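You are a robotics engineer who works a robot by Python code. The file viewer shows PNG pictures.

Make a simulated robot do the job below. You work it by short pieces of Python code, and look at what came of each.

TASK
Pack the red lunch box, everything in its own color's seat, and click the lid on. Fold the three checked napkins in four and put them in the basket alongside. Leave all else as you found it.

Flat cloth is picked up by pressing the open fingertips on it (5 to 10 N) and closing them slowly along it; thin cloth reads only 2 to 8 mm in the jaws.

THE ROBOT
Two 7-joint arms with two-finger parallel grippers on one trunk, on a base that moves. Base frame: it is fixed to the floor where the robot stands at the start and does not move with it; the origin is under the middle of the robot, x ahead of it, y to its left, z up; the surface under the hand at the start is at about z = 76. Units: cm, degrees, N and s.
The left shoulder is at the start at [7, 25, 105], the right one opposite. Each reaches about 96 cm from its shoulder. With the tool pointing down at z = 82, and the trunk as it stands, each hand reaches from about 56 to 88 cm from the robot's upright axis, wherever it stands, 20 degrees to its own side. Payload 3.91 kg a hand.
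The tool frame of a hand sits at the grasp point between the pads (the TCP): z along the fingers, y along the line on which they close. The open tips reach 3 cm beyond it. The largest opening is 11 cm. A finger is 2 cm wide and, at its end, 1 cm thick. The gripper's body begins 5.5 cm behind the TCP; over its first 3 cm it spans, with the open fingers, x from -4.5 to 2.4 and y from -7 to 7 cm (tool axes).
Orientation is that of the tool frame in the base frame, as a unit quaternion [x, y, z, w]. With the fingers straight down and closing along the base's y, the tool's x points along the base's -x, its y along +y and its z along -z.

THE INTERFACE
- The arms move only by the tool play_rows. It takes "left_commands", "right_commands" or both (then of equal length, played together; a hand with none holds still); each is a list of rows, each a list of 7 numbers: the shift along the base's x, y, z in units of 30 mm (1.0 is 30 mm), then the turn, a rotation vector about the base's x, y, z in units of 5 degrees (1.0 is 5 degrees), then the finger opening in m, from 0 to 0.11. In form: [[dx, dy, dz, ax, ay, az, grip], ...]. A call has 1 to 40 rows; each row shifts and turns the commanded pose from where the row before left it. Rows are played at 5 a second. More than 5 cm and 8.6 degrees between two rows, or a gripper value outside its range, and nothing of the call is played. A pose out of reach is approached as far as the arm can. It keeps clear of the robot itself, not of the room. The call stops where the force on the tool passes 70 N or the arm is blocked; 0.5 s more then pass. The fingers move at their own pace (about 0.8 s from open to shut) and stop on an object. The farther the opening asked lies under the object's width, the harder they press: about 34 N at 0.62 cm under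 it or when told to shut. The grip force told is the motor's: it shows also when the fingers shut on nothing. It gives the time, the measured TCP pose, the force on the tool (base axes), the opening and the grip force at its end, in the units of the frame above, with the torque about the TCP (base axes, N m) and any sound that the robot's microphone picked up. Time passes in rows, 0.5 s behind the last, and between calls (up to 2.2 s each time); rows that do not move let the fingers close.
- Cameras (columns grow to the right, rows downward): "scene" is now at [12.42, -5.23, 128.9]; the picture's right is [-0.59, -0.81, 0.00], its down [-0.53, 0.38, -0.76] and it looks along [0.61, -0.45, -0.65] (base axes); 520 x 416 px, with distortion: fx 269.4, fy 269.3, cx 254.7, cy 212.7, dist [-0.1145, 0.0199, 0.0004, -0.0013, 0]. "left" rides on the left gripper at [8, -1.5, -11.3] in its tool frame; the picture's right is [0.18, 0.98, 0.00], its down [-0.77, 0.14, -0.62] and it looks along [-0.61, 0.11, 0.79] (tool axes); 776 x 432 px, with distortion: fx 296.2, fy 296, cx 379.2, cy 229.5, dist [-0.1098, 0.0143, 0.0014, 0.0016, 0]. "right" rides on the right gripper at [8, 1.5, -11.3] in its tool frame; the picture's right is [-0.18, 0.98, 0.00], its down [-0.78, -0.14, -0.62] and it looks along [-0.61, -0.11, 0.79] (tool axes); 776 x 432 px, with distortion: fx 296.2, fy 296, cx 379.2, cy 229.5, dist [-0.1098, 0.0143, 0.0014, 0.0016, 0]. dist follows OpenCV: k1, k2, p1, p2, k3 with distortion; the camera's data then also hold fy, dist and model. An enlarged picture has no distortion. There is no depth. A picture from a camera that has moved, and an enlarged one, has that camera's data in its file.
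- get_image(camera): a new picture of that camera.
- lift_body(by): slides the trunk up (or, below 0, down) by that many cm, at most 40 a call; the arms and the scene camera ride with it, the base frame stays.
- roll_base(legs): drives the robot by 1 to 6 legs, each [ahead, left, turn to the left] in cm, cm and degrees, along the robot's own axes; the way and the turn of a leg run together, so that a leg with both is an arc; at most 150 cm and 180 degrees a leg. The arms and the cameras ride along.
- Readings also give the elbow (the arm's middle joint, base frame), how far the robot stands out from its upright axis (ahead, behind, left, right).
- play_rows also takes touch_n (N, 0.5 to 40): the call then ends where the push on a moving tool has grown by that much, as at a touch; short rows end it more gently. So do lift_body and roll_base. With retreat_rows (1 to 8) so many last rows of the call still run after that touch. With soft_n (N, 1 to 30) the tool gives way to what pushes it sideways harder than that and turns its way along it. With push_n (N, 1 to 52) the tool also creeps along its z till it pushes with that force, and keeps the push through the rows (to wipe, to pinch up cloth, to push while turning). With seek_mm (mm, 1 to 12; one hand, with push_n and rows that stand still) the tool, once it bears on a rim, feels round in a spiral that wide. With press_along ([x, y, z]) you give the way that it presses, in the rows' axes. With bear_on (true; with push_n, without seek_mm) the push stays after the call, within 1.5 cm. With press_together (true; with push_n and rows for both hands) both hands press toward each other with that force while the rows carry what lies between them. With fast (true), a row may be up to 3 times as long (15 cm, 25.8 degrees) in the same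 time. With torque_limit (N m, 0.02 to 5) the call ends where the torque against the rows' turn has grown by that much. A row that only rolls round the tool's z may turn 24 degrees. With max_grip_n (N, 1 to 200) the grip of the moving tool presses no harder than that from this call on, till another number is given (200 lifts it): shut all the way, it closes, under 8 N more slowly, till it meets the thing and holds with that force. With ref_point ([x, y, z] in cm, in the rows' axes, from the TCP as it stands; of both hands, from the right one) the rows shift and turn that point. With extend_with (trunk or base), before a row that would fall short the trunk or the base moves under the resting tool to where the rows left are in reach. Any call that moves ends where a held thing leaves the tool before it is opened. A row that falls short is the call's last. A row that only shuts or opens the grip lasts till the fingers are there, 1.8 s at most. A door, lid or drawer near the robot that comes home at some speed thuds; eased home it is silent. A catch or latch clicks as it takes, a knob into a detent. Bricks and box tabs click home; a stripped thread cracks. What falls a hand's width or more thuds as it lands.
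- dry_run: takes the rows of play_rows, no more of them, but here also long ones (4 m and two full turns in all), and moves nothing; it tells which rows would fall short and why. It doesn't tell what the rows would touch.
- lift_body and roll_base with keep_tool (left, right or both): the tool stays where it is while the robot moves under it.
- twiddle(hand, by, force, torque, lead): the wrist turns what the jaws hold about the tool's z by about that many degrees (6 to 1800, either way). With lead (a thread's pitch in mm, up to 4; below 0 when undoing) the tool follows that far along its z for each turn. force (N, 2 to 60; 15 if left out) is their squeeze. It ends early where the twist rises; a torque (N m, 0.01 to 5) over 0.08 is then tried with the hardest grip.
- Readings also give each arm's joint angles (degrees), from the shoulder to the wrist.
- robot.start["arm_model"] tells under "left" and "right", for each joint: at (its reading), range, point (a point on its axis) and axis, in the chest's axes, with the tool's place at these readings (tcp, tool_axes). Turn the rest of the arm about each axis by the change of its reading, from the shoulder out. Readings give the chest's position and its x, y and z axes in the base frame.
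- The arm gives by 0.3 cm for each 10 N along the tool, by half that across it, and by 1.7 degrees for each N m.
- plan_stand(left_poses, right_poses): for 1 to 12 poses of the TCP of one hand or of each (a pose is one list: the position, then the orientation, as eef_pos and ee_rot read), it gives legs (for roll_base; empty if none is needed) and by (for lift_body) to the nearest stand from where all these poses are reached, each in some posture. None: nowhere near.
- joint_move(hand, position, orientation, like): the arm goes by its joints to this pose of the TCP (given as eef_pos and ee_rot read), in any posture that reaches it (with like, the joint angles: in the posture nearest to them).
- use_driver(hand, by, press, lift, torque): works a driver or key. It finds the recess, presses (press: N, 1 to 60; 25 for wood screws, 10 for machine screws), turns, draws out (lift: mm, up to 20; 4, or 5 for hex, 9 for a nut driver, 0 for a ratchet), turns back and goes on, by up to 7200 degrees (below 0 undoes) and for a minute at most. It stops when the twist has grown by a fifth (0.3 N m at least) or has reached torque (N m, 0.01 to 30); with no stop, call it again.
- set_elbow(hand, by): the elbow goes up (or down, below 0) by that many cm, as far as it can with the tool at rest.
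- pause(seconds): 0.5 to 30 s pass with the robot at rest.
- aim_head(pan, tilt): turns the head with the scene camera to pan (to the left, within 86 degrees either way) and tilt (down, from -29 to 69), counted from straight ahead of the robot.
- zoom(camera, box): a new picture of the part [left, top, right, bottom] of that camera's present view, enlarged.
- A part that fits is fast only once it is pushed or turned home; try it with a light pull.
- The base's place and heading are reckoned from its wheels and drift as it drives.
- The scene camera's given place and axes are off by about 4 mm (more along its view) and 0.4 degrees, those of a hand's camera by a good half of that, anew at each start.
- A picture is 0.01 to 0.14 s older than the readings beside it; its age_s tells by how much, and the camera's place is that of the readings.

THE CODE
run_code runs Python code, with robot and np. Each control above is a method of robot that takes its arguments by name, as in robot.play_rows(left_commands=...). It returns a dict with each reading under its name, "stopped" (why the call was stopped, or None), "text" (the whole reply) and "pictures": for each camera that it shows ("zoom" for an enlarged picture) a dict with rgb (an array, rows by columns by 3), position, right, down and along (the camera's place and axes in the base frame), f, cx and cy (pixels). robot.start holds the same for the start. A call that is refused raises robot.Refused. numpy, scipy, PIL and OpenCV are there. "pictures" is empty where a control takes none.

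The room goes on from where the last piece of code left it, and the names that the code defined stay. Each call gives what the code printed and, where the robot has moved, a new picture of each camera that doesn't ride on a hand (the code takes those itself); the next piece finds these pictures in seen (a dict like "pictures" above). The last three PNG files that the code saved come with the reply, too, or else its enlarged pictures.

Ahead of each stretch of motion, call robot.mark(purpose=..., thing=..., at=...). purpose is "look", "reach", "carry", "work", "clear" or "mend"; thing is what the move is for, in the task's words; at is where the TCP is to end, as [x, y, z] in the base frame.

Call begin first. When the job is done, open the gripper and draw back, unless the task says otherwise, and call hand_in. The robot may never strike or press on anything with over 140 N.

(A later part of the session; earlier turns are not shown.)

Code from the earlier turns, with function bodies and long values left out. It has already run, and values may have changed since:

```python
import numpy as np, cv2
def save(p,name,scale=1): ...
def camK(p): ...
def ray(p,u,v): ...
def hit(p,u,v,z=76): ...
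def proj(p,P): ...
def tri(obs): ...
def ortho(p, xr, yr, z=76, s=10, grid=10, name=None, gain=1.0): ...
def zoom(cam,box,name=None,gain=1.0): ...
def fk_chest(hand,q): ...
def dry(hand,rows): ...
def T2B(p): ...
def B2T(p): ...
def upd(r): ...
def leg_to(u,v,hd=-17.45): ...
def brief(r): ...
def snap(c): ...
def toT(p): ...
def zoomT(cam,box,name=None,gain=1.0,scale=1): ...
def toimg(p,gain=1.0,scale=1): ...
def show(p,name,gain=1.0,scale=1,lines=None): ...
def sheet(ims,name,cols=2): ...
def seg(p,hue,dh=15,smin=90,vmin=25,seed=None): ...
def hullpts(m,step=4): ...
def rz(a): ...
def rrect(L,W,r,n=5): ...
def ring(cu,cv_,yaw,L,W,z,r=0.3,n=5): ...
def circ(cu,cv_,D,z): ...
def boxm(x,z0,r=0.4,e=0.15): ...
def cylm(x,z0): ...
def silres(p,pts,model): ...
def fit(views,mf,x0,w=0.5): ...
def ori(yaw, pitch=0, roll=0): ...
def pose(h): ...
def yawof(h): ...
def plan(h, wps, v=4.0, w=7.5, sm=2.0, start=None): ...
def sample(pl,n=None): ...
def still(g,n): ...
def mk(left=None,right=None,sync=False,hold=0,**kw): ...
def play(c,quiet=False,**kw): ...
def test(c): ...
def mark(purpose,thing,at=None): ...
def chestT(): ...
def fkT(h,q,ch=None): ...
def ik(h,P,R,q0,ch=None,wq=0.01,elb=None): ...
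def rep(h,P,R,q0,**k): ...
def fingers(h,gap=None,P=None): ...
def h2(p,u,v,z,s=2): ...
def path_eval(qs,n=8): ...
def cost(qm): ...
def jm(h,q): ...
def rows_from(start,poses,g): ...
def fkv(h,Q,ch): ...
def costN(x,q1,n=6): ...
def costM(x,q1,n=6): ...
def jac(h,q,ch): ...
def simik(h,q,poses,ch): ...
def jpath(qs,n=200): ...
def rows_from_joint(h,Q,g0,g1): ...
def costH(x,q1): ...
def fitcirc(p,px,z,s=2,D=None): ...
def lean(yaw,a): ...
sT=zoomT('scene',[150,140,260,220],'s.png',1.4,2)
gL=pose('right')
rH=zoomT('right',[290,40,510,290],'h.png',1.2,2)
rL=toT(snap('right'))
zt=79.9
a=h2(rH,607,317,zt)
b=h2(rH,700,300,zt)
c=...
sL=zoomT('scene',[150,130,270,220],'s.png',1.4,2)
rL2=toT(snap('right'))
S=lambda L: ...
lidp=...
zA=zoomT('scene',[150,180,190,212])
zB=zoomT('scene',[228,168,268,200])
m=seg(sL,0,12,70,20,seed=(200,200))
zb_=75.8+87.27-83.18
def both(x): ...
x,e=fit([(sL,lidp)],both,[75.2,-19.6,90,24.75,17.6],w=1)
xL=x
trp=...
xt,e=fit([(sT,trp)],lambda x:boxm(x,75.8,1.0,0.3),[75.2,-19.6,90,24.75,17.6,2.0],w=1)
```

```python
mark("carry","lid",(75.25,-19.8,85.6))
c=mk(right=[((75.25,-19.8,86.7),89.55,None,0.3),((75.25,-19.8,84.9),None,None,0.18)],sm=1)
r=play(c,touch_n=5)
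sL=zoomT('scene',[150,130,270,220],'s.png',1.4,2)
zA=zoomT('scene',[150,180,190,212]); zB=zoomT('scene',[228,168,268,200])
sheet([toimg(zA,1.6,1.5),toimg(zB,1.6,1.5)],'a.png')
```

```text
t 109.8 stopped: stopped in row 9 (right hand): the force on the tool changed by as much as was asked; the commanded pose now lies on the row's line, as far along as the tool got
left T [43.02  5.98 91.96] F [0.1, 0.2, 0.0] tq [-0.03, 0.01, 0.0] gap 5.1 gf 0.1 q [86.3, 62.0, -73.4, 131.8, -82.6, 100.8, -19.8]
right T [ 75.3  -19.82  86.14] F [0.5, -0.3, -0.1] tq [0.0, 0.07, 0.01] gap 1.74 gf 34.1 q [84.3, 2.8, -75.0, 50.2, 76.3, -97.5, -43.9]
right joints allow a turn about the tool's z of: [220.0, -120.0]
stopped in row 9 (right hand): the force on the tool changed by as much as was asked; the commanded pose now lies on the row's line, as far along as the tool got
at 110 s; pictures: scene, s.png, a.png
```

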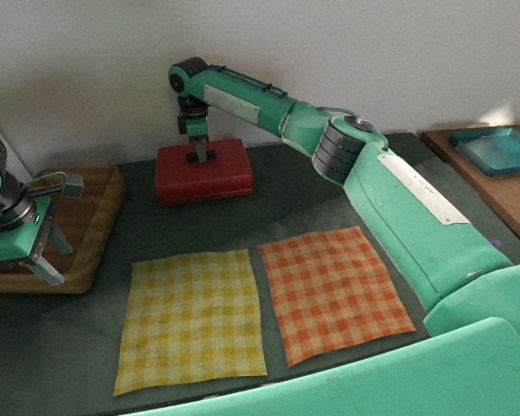

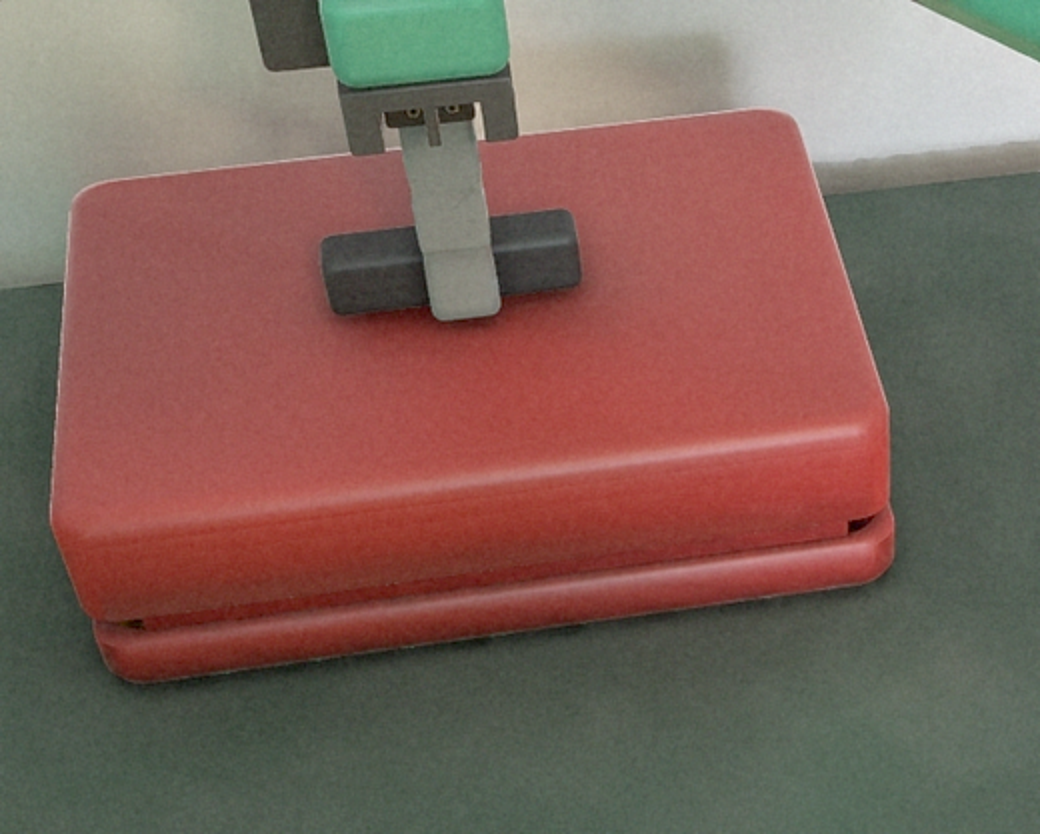

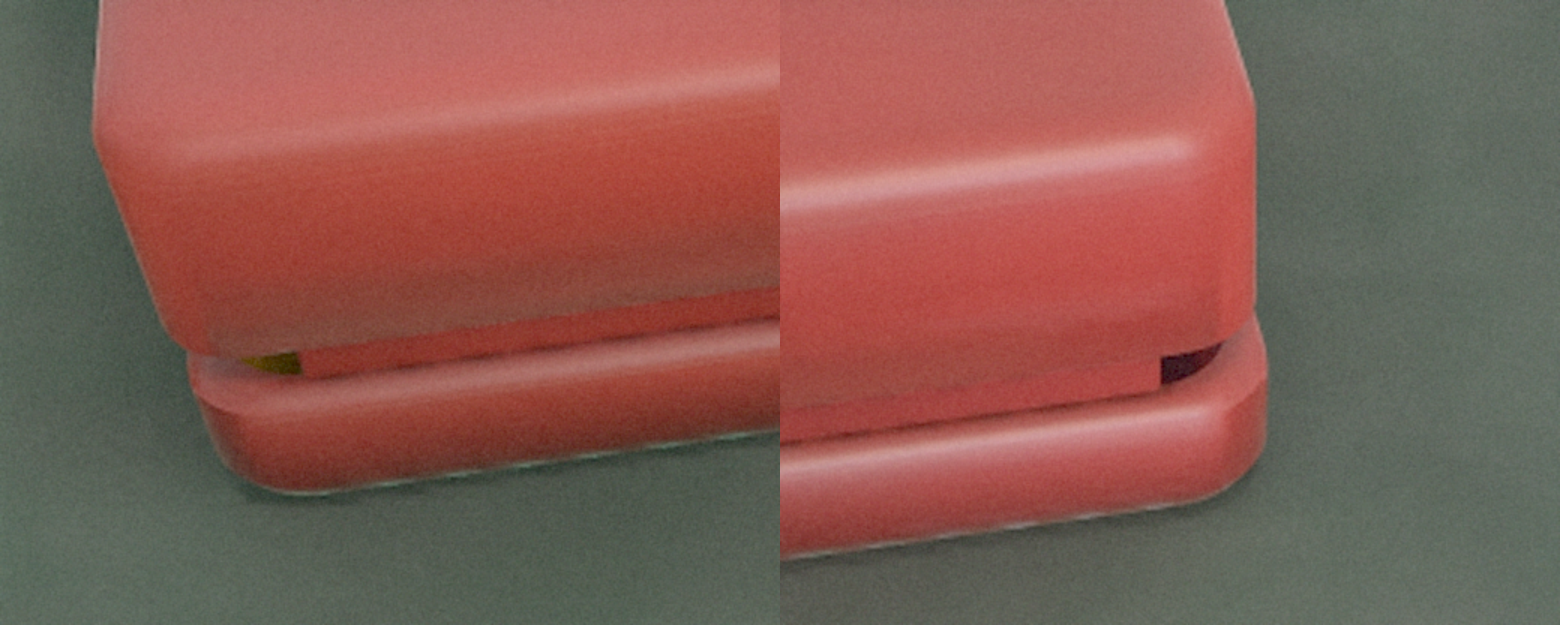

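```python
mark("work","lid",(75.3,-19.9,85.3))
d=T2B([0,-0.09,0])/3
r=play({'right_commands':[[d[0],d[1],0,0,0,0,0.0]]+still(0.0,9)},push_n=35)
sL=zoomT('scene',[150,130,270,220],'s.png',1.4,2)
zA=zoomT('scene',[150,180,190,212]); zB=zoomT('scene',[228,168,268,200])
sheet([toimg(zA,1.6,1.5),toimg(zB,1.6,1.5)],'a.png'); print(pose('right')[1].round(3))
```

```text
t 112.0 stopped: None
left T [42.88  5.98 92.  ] F [0.0, 0.2, -0.1] tq [-0.03, 0.01, 0.01] gap 5.1 gf 0.1 q [86.2, 61.9, -73.5, 131.5, -82.8, 100.7, -20.0]
right T [ 75.3 -19.8  86.1] F [1.9, -1.0, 31.8] tq [-0.04, 0.3, 0.06] gap 1.74 gf 34.2 q [84.0, 2.4, -74.8, 49.3, 75.8, -97.1, -44.6]
right joints allow a turn about the tool's z of: [220.0, -120.0]
[[ 0.001 -1.    -0.002]
 [-1.    -0.001  0.001]
 [-0.001  0.002 -1.   ]]
at 112 s; pictures: scene, s.png, a.png
```

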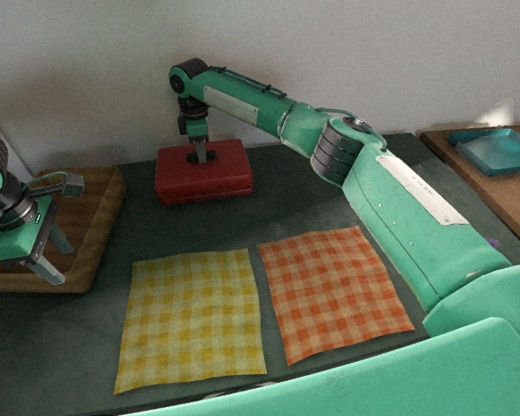

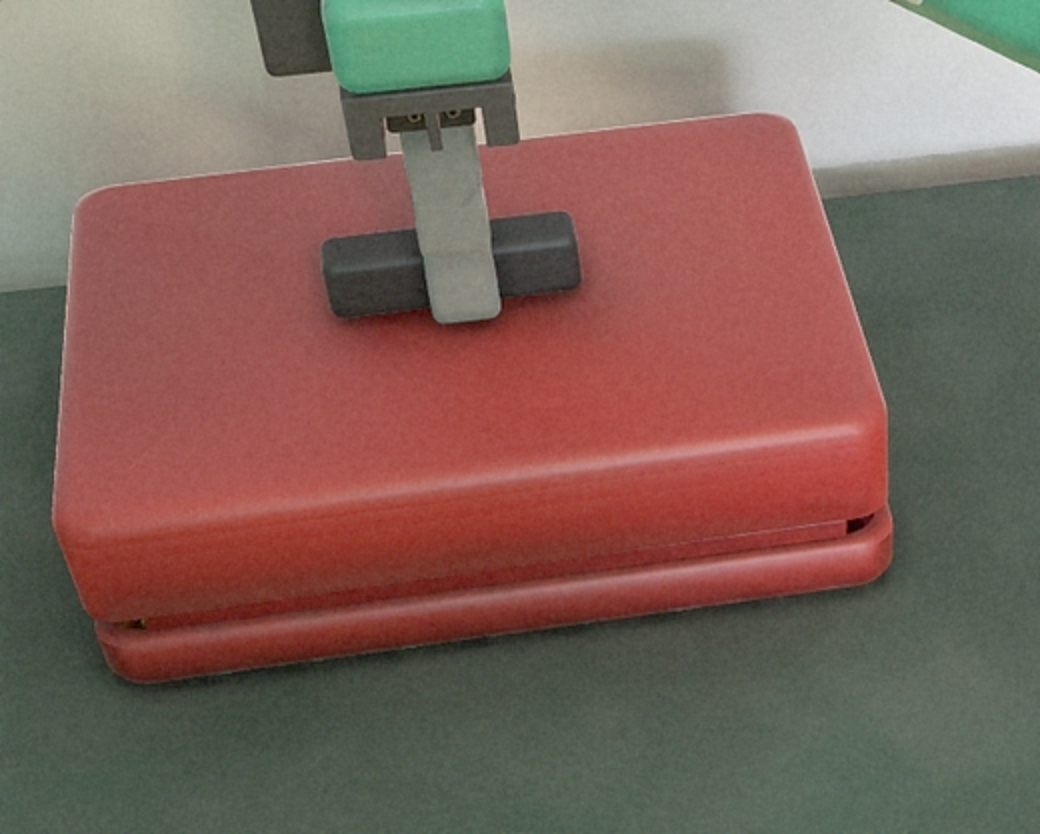

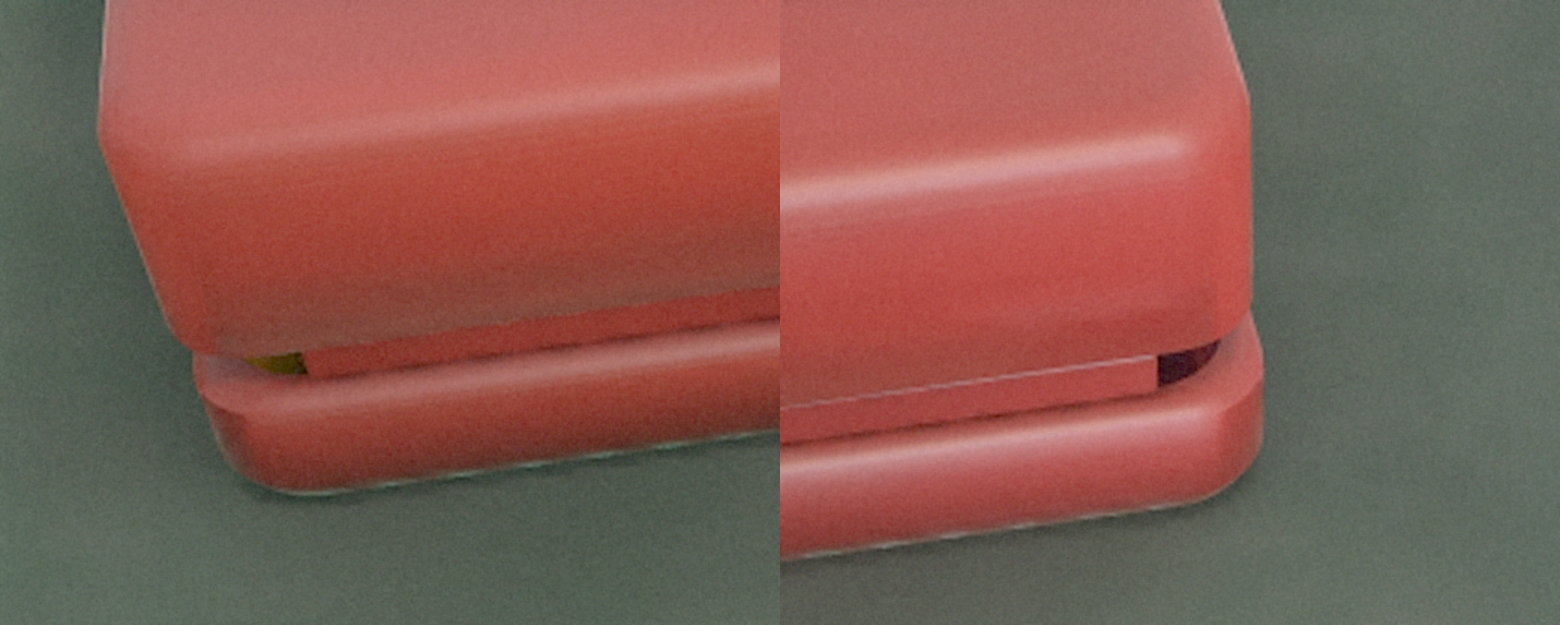

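```python
mark("work","lid",(74.95,-19.88,85.5))
d=T2B([-0.36,-0.08,0])/3/4
r=play({'right_commands':still(0.0,4)+[[d[0],d[1],0,0,0,-0.3/5/4,0.0]]*4+still(0.0,4)},push_n=4)
sL=zoomT('scene',[150,130,270,220],'s.png',1.4,2)
zA=zoomT('scene',[150,180,190,212]); zB=zoomT('scene',[228,168,268,200])
sheet([toimg(zA,1.6,1.5),toimg(zB,1.6,1.5)],'a.png'); print(pose('right')[1].round(3))
```

```text
t 114.6 stopped: None
left T [43.03  6.01 91.97] F [0.1, 0.1, 0.0] tq [-0.01, 0.03, 0.01] gap 5.1 gf 0.0 q [86.3, 62.1, -73.4, 131.8, -82.6, 100.8, -19.8]
right T [ 75.03 -19.98  85.56] F [3.3, -1.1, 2.2] tq [0.29, -0.21, -0.01] gap 1.74 gf 33.7 q [83.3, 3.7, -74.5, 52.2, 75.4, -97.0, -42.9]
right joints allow a turn about the tool's z of: [220.0, -130.0]
[[-0.006 -1.     0.003]
 [-1.     0.006  0.008]
 [-0.008 -0.003 -1.   ]]
at 115 s; pictures: scene, s.png, a.png
```

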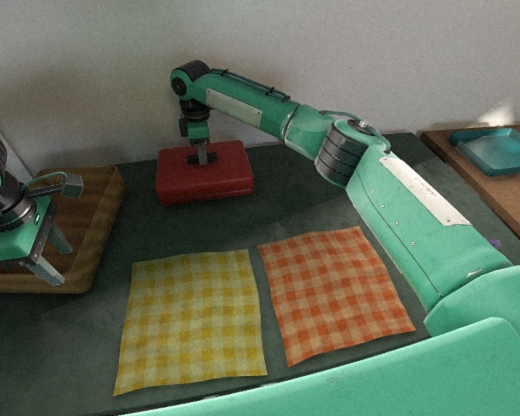

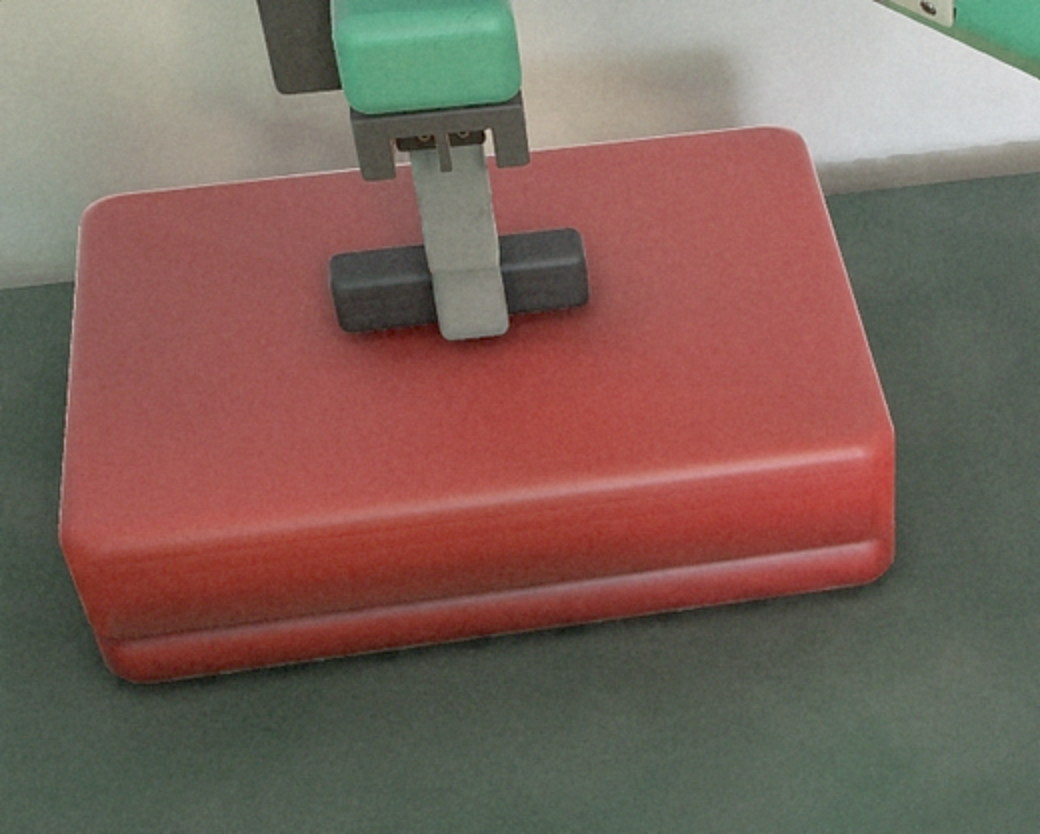

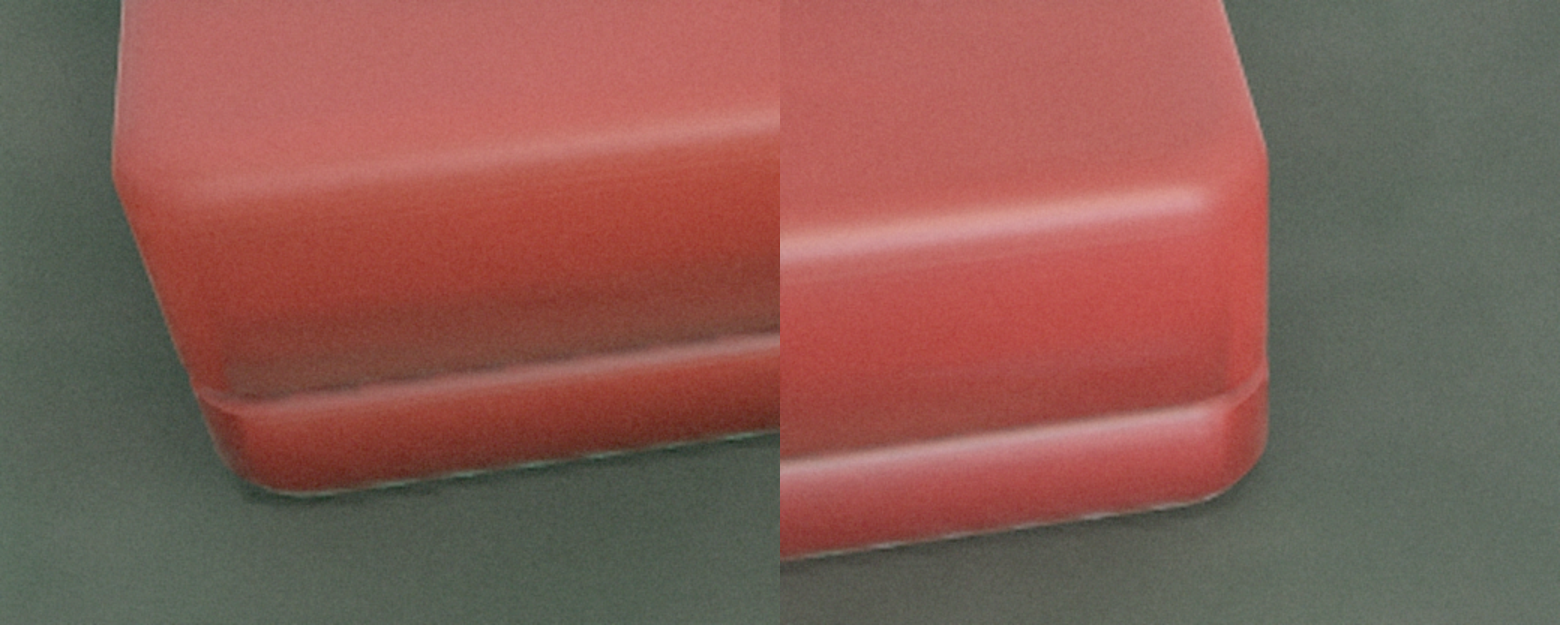

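```python
mark("work","lid",(75.03,-19.98,85.3))
r=play({'right_commands':still(0.0,12)},push_n=48)
sL=zoomT('scene',[150,130,270,220],'s.png',1.4,2)
zA=zoomT('scene',[150,180,190,212]); zB=zoomT('scene',[228,168,268,200])
sheet([toimg(zA,1.6,1.5),toimg(zB,1.6,1.5)],'a.png'); print(pose('right')[1].round(3)); print(r['text'][-300:])
```

```text
t 117.2 stopped: None
left T [42.83  6.   92.02] F [0.2, 0.0, -0.1] tq [0.0, 0.04, 0.01] gap 5.1 gf 0.0 q [86.2, 61.9, -73.6, 131.4, -82.8, 100.7, -20.1]
right T [ 75.06 -19.97  85.25] F [6.5, -4.5, 45.7] tq [0.05, 0.34, 0.0] gap 1.77 gf 34.1 q [82.9, 2.9, -74.4, 50.4, 74.8, -96.8, -43.9]
right joints allow a turn about the tool's z of: [220.0, -130.0]
heard: snap
[[-0.006 -1.     0.002]
 [-1.     0.006  0.003]
 [-0.003 -0.002 -1.   ]]
130.0]
trunk travel left (down, up): [-48.1, 45.9]
robot x, y, heading: [-5.2, -19.4, -17.3]
stands out: [80.0, 29.0, 67.0, 34.0]
chest position: [-5.02, -19.5, 104.58]
chest axes: [[0.9551, -0.2962, 0.0001], [0.2962, 0.9551, -0.0012], [0.0003, 0.0011, 1.0]]
head pan, tilt: [-11.9, 48.1]
heard: snap
at 117 s; pictures: scene, s.png, a.png
```

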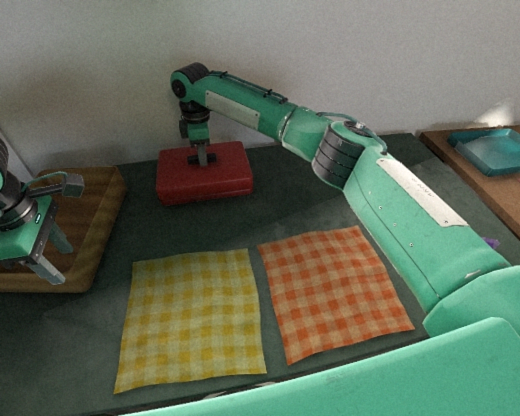

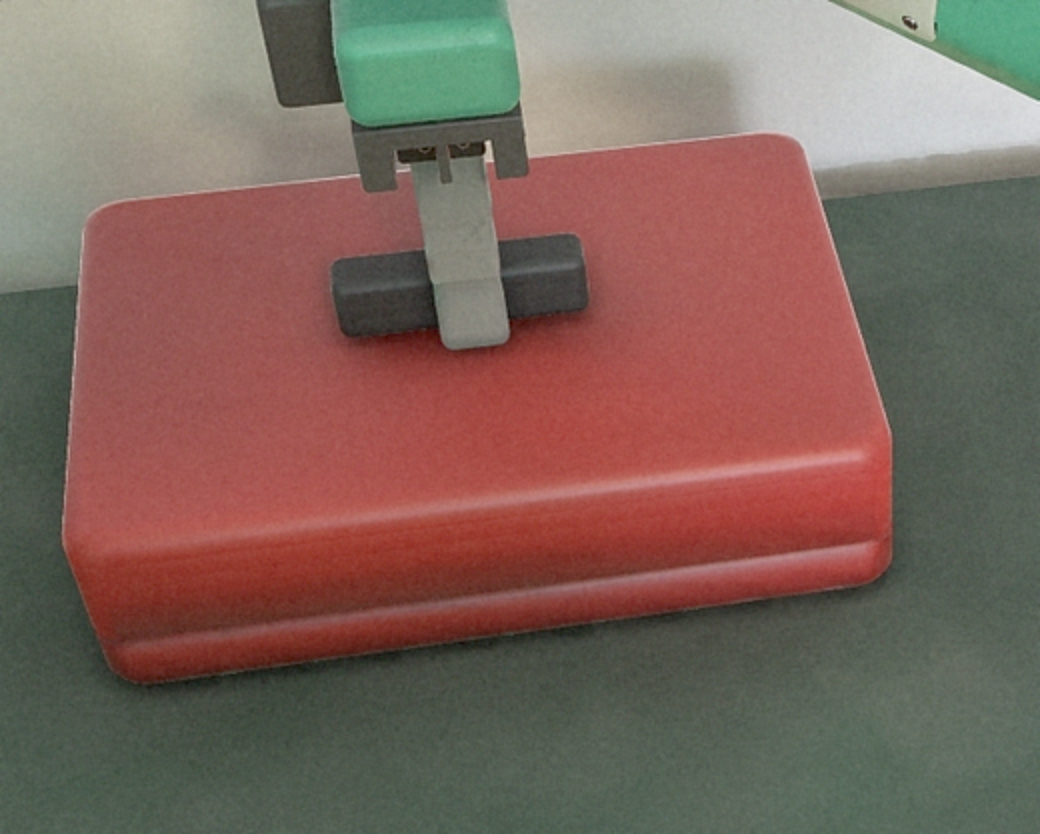

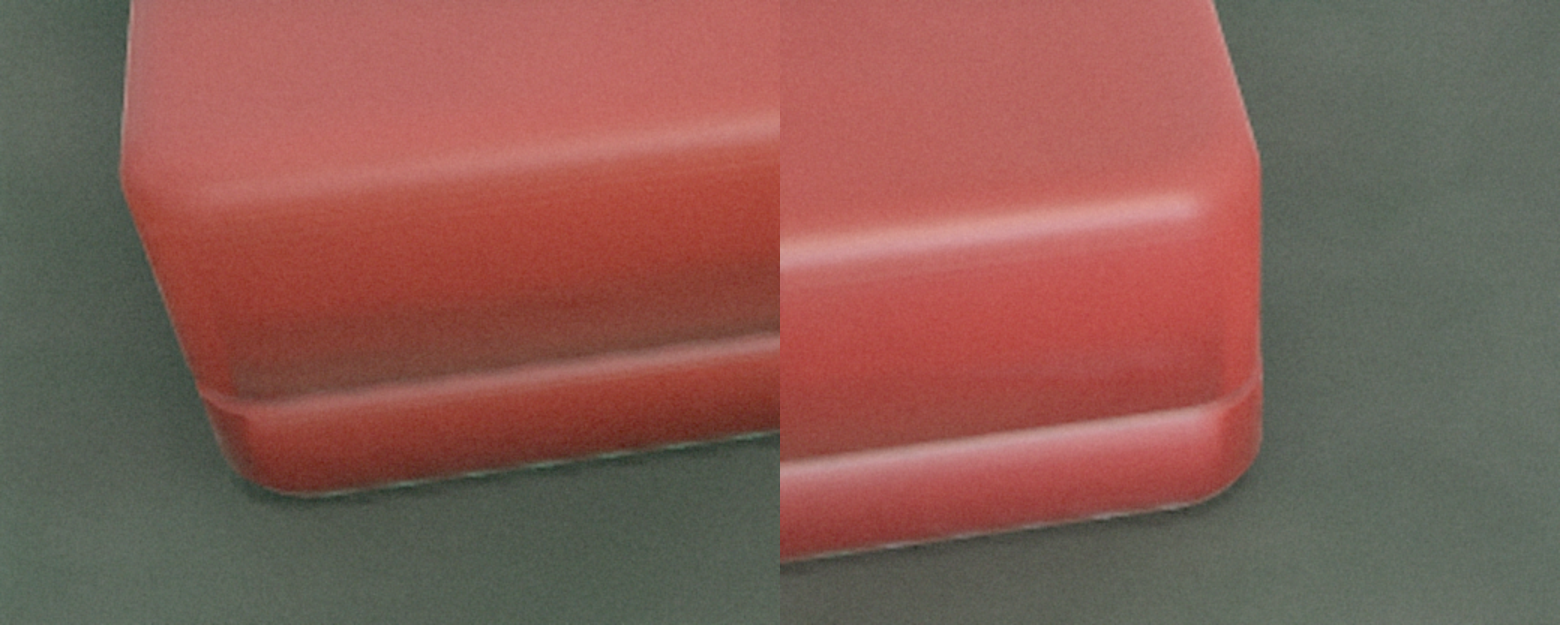

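```python
mark("work","lid",(75.05,-19.97,85.7))
r=play({'right_commands':[[0,0,0.13/3,0,0,0,0.0]]*3+still(0.0,2)})
zA=zoomT('scene',[150,180,190,212]); zB=zoomT('scene',[228,168,268,200])
sheet([toimg(zA,1.6,1.5),toimg(zB,1.6,1.5)],'a.png')
```

```text
t 118.4 stopped: None
left T [42.86  6.01 92.03] F [0.0, 0.2, 0.0] tq [-0.02, 0.01, 0.0] gap 5.1 gf 0.1 q [86.2, 61.9, -73.5, 131.5, -82.7, 100.8, -20.0]
right T [ 75.06 -19.96  85.25] F [3.7, -2.9, 37.0] tq [0.09, 0.09, 0.1] gap 1.77 gf 33.9 q [82.8, 3.0, -74.1, 50.6, 74.5, -97.0, -43.8]
right joints allow a turn about the tool's z of: [220.0, -130.0]
at 118 s; pictures: scene, a.png
```

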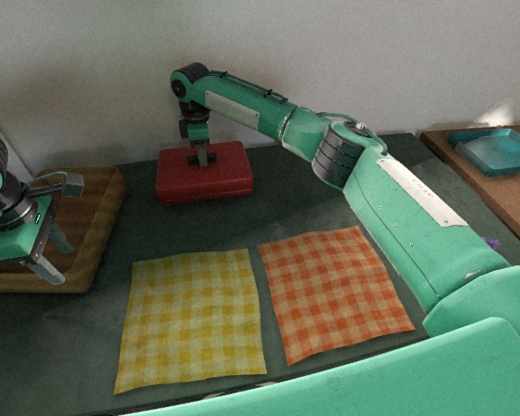

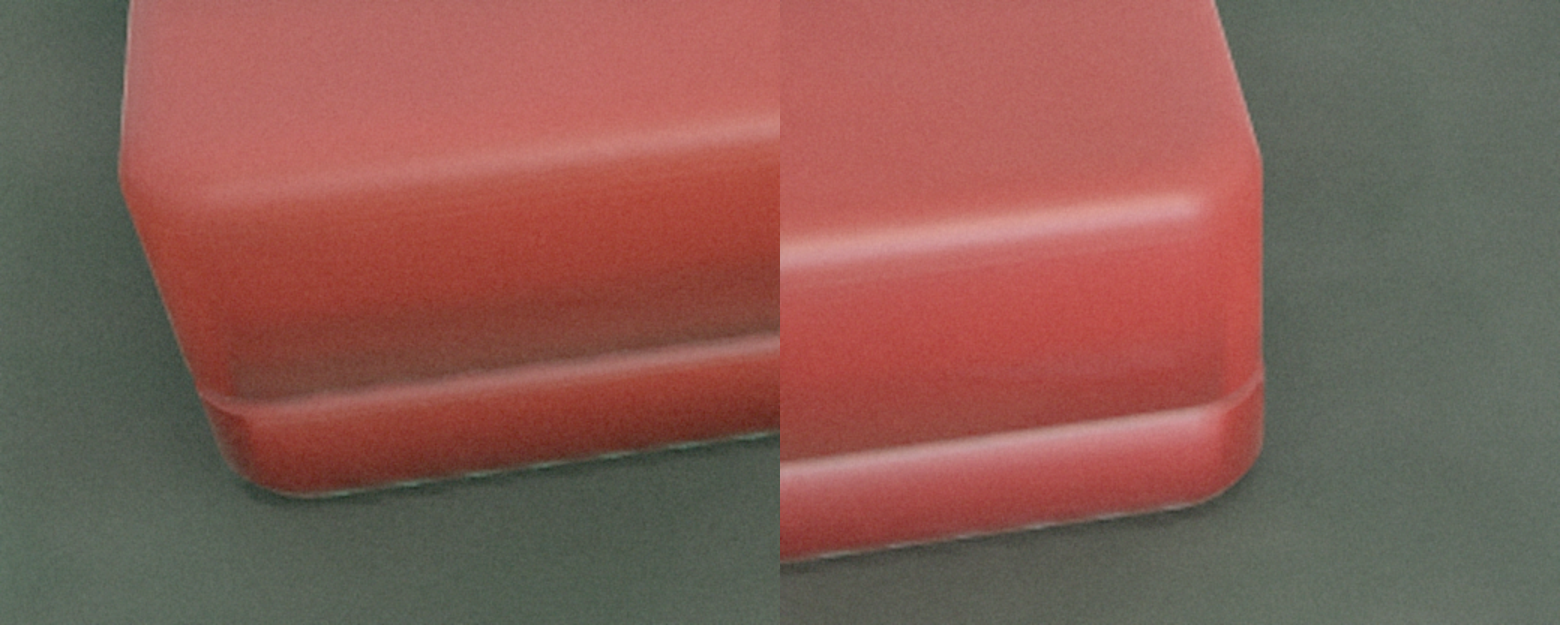

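```python
r=play({'right_commands':[[0,0,x/3,0,0,0,0.0] for x in(0.4,0.4,0.3,0.2,0.15)]+still(0.0,2)})
zA=zoomT('scene',[150,180,190,212]); zB=zoomT('scene',[228,168,268,200])
sheet([toimg(zA,1.6,1.5),toimg(zB,1.6,1.5)],'a.png')
```

```text
t 119.9 stopped: None
left T [43.    5.99 92.04] F [0.0, 0.3, -0.1] tq [-0.04, 0.0, 0.0] gap 5.1 gf 0.0 q [86.3, 62.0, -73.4, 131.7, -82.6, 100.8, -19.9]
right T [ 75.06 -19.97  85.25] F [5.0, -0.2, 11.4] tq [-0.12, -0.08, 0.02] gap 1.74 gf 33.5 q [82.8, 3.3, -73.9, 51.5, 74.5, -97.4, -43.3]
right joints allow a turn about the tool's z of: [220.0, -130.0]
at 120 s; pictures: scene, a.png
```

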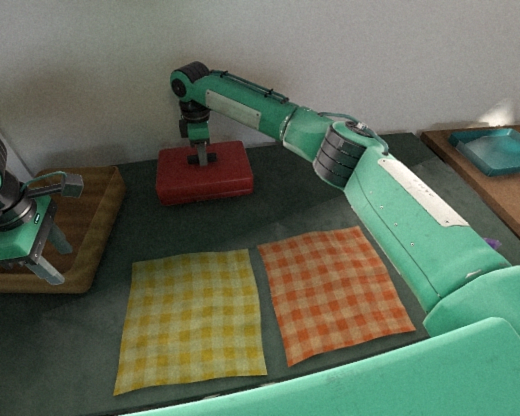

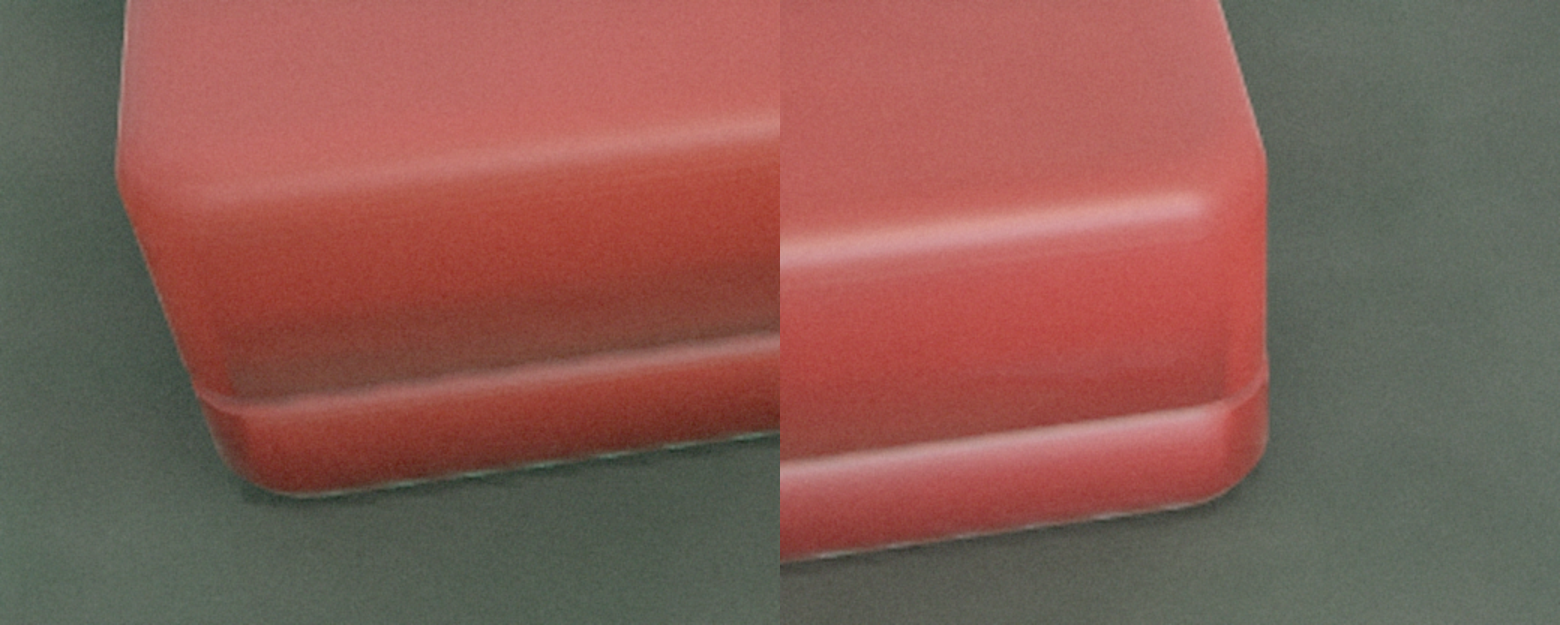

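```python
r=play({'right_commands':[[0,0,x/3,0,0,0,0.0] for x in(0.35,0.3,0.2,0.1)]+still(0.0,2)})
zA=zoomT('scene',[150,180,190,212]); zB=zoomT('scene',[228,168,268,200])
sheet([toimg(zA,1.6,1.5),toimg(zB,1.6,1.5)],'a.png')
zN=zoomT('scene',[410,215,510,295],'n.png',1.1,2)
```

```text
t 121.2 stopped: None
left T [43.07  5.97 91.99] F [0.1, 0.3, -0.2] tq [-0.04, 0.02, 0.0] gap 5.1 gf 0.0 q [86.4, 62.1, -73.4, 131.9, -82.5, 100.8, -19.8]
right T [ 75.01 -19.97  85.23] F [0.8, -0.5, -8.7] tq [0.13, -0.14, -0.06] gap 1.74 gf 33.6 q [82.8, 3.5, -73.7, 52.2, 74.4, -97.6, -42.8]
right joints allow a turn about the tool's z of: [220.0, -130.0]
at 121 s; pictures: scene, a.png, n.png
```

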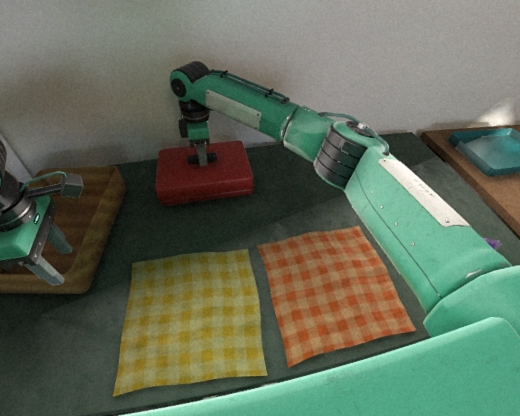

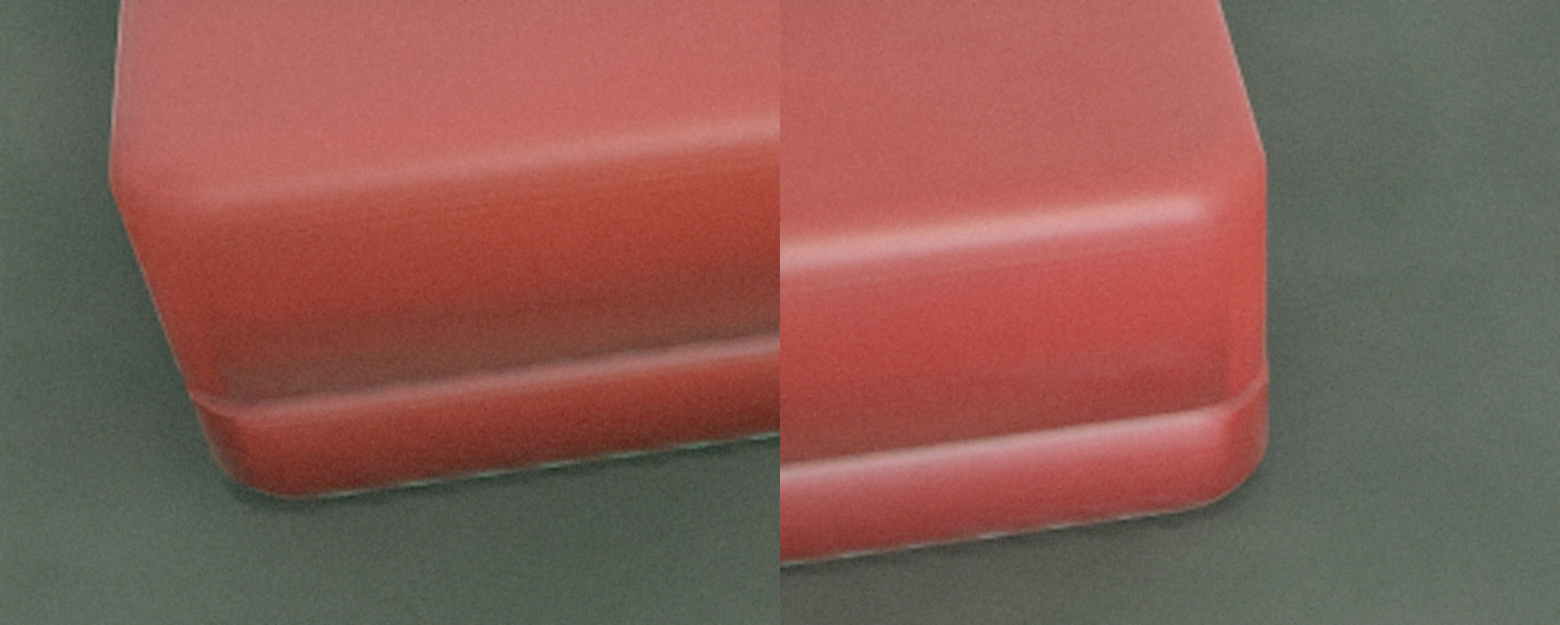

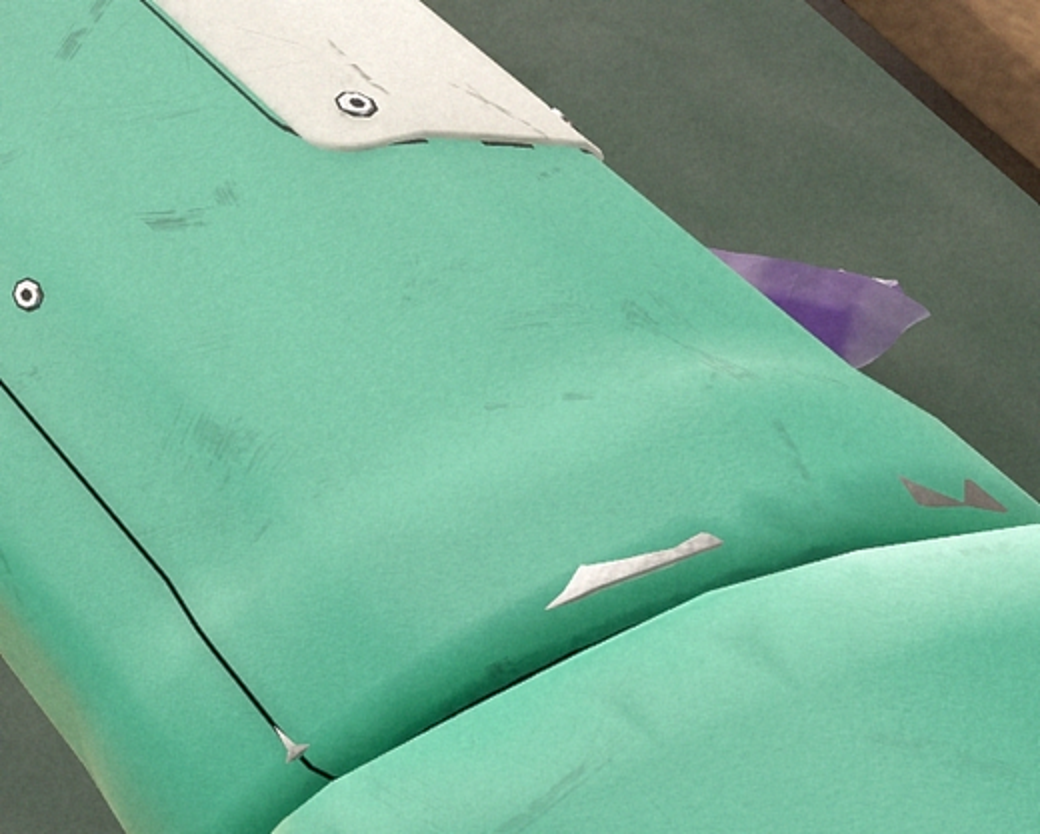

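```python
mark("clear","lid",(73,-20.5,91))
r=play({'right_commands':[[0,0,-0.2/3,0,0,0,0.0],[0,0,-0.2/3,0,0,0,0.035],[0,0,0,0,0,0,0.04]]},quiet=True)
r=play(mk(right=[((75,-20,89.5),None,0.045,2.5),((71,-20.5,91),90,0.045)]),quiet=True)
mark("reach","stand in front of the napkins")
r=robot.roll_base(legs=[leg_to(-14,-23)]); brief(r); print(r['robot x, y, heading'])
sN=toT(snap('scene')); save(sN,'s.png',2)
ortho(sN,(15,90),(-100,35),z=75.9,s=10,name='o.png',gain=1.4)
lN=toT(snap('left')); rN=toT(snap('right')); sheet([toimg(lN),toimg(rN)],'h.png')
```

```text
t 125.5 stopped: None
left T [27.86  2.85 91.94] F [0.1, 0.2, 0.0] tq [-0.03, 0.01, 0.01] gap 5.1 gf 0.0 q [86.2, 62.1, -73.5, 131.8, -82.8, 100.7, -19.9]
right T [ 55.69 -23.83  90.8 ] F [0.3, -0.6, -0.7] tq [0.1, 0.05, -0.01] gap 4.34 gf 0.0 q [85.0, 8.0, -71.7, 64.3, 77.6, -103.5, -35.8]
[-20.37, -17.55, -17.7]
at 126 s; pictures: scene, s.png, o.png, h.png
```

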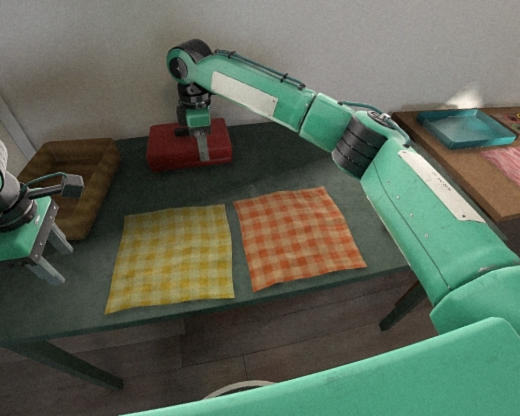

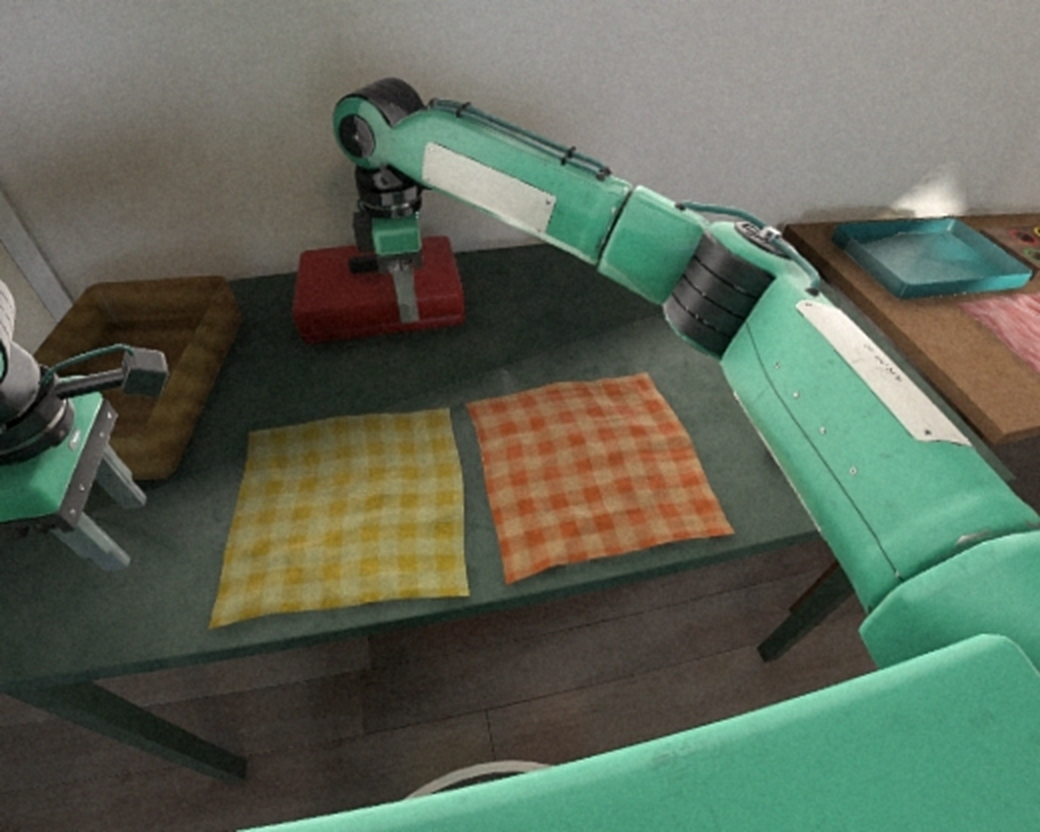

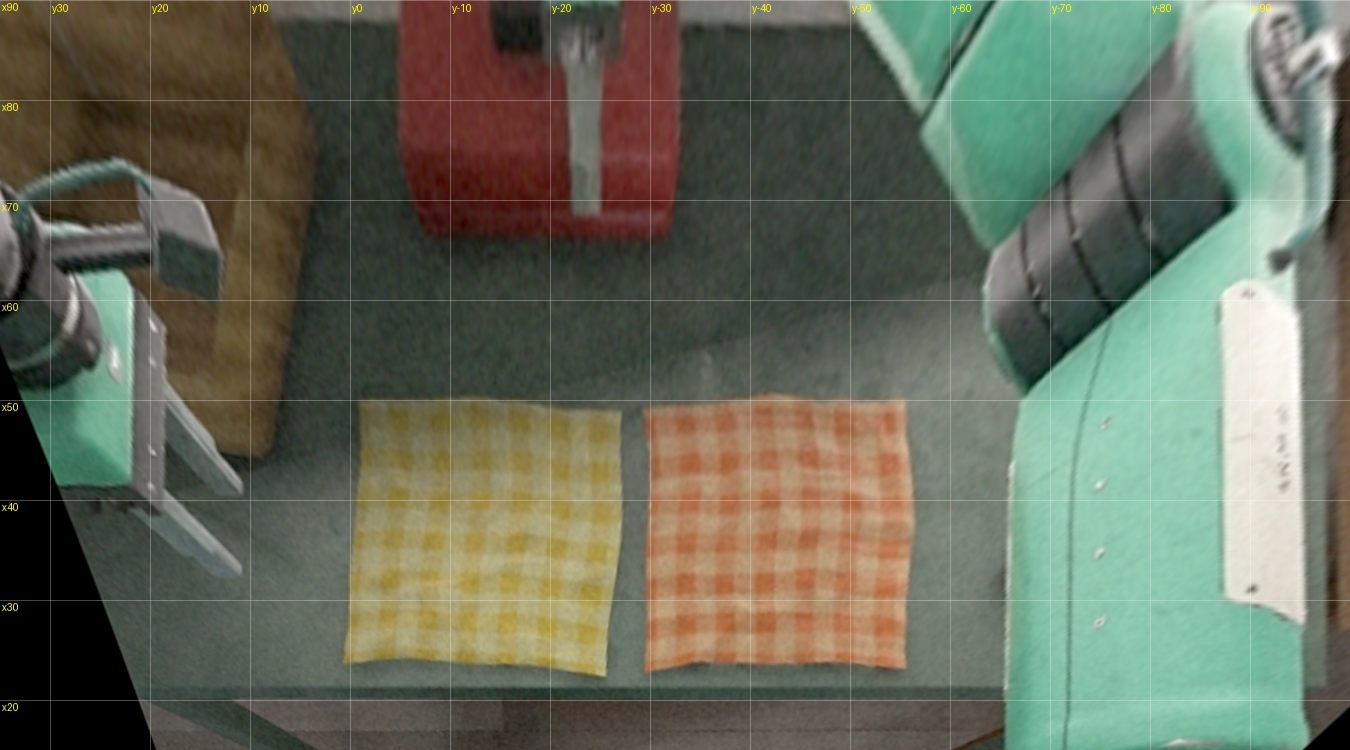

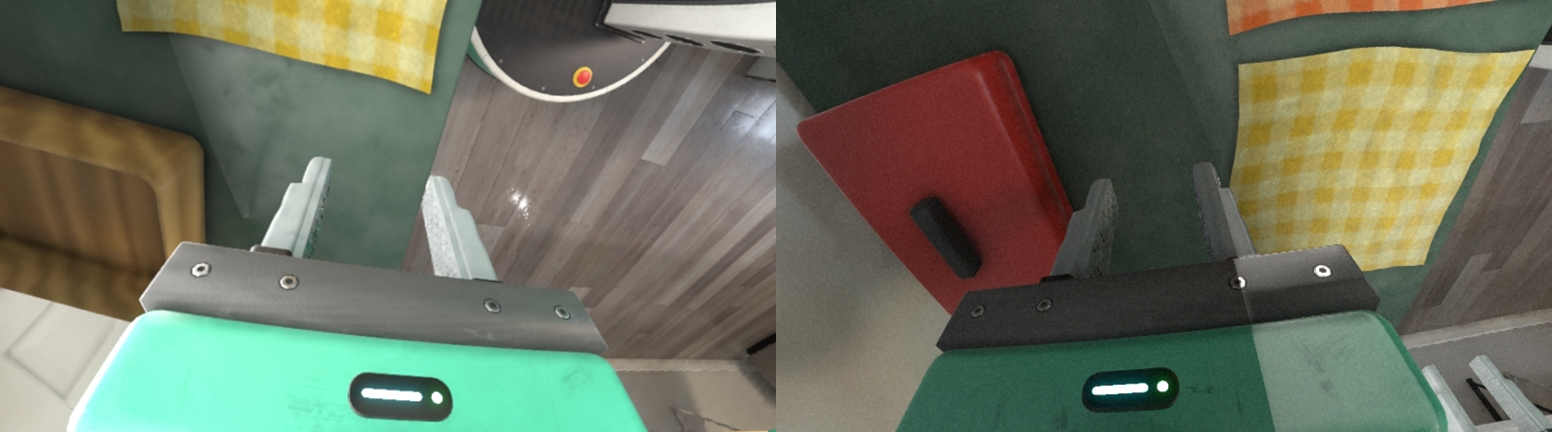

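```python
pl=np.array([48.5,-4.3,80.6]); pr=np.array([47.6,-24.0,80.6])
c=mk(left=[((44,-3,88),88),(pl+[0,0,2.5],87,0.036),(pl,None,None,2)],right=[(pr+[0.5,0,3.5],87,0.036,3),(pr,None,None,2)],v=4,sync=True)
mark("reach","yellow napkin",pl)
if test(c): r=play(c,max_grip_n=200)
def handviews(name='h.png',box=(230,40,540,290)):
    global hl,hr
    hl=zoomT('left',box); hr=zoomT('right',box); sheet([toimg(hl),toimg(hr)],name)
def handortho(z=76,rad=7,s=45,name='ho.png',hands=('left','right')):
    ims=[]
    for h in hands:
        p=pose(h)[0]; cam=toT(snap(h)); ims.append(ortho(cam,(round(p[0])-rad,round(p[0])+rad),(round(p[1])-rad,round(p[1])+rad),z=z,s=s,grid=1))
    sheet(ims,name)
handviews(); handortho()
```

```text
10 rows: every row is in reach
t 128.1 stopped: None
left T [48.5  -4.32 80.61] F [-0.3, 0.2, 0.3] tq [-0.03, -0.04, 0.01] gap 3.69 gf 0.0 q [79.1, 37.8, -81.5, 93.2, -98.6, 92.1, -38.0]
right T [ 47.55 -24.03  80.57] F [0.2, -0.4, -0.4] tq [0.07, 0.03, 0.0] gap 3.51 gf 0.1 q [73.8, 15.0, -74.2, 84.7, 72.7, -99.4, -20.8]
left joints allow a turn about the tool's z of: [130.0, -210.0]
right joints allow a turn about the tool's z of: [200.0, -150.0]
at 128 s; pictures: scene, h.png, ho.png
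```

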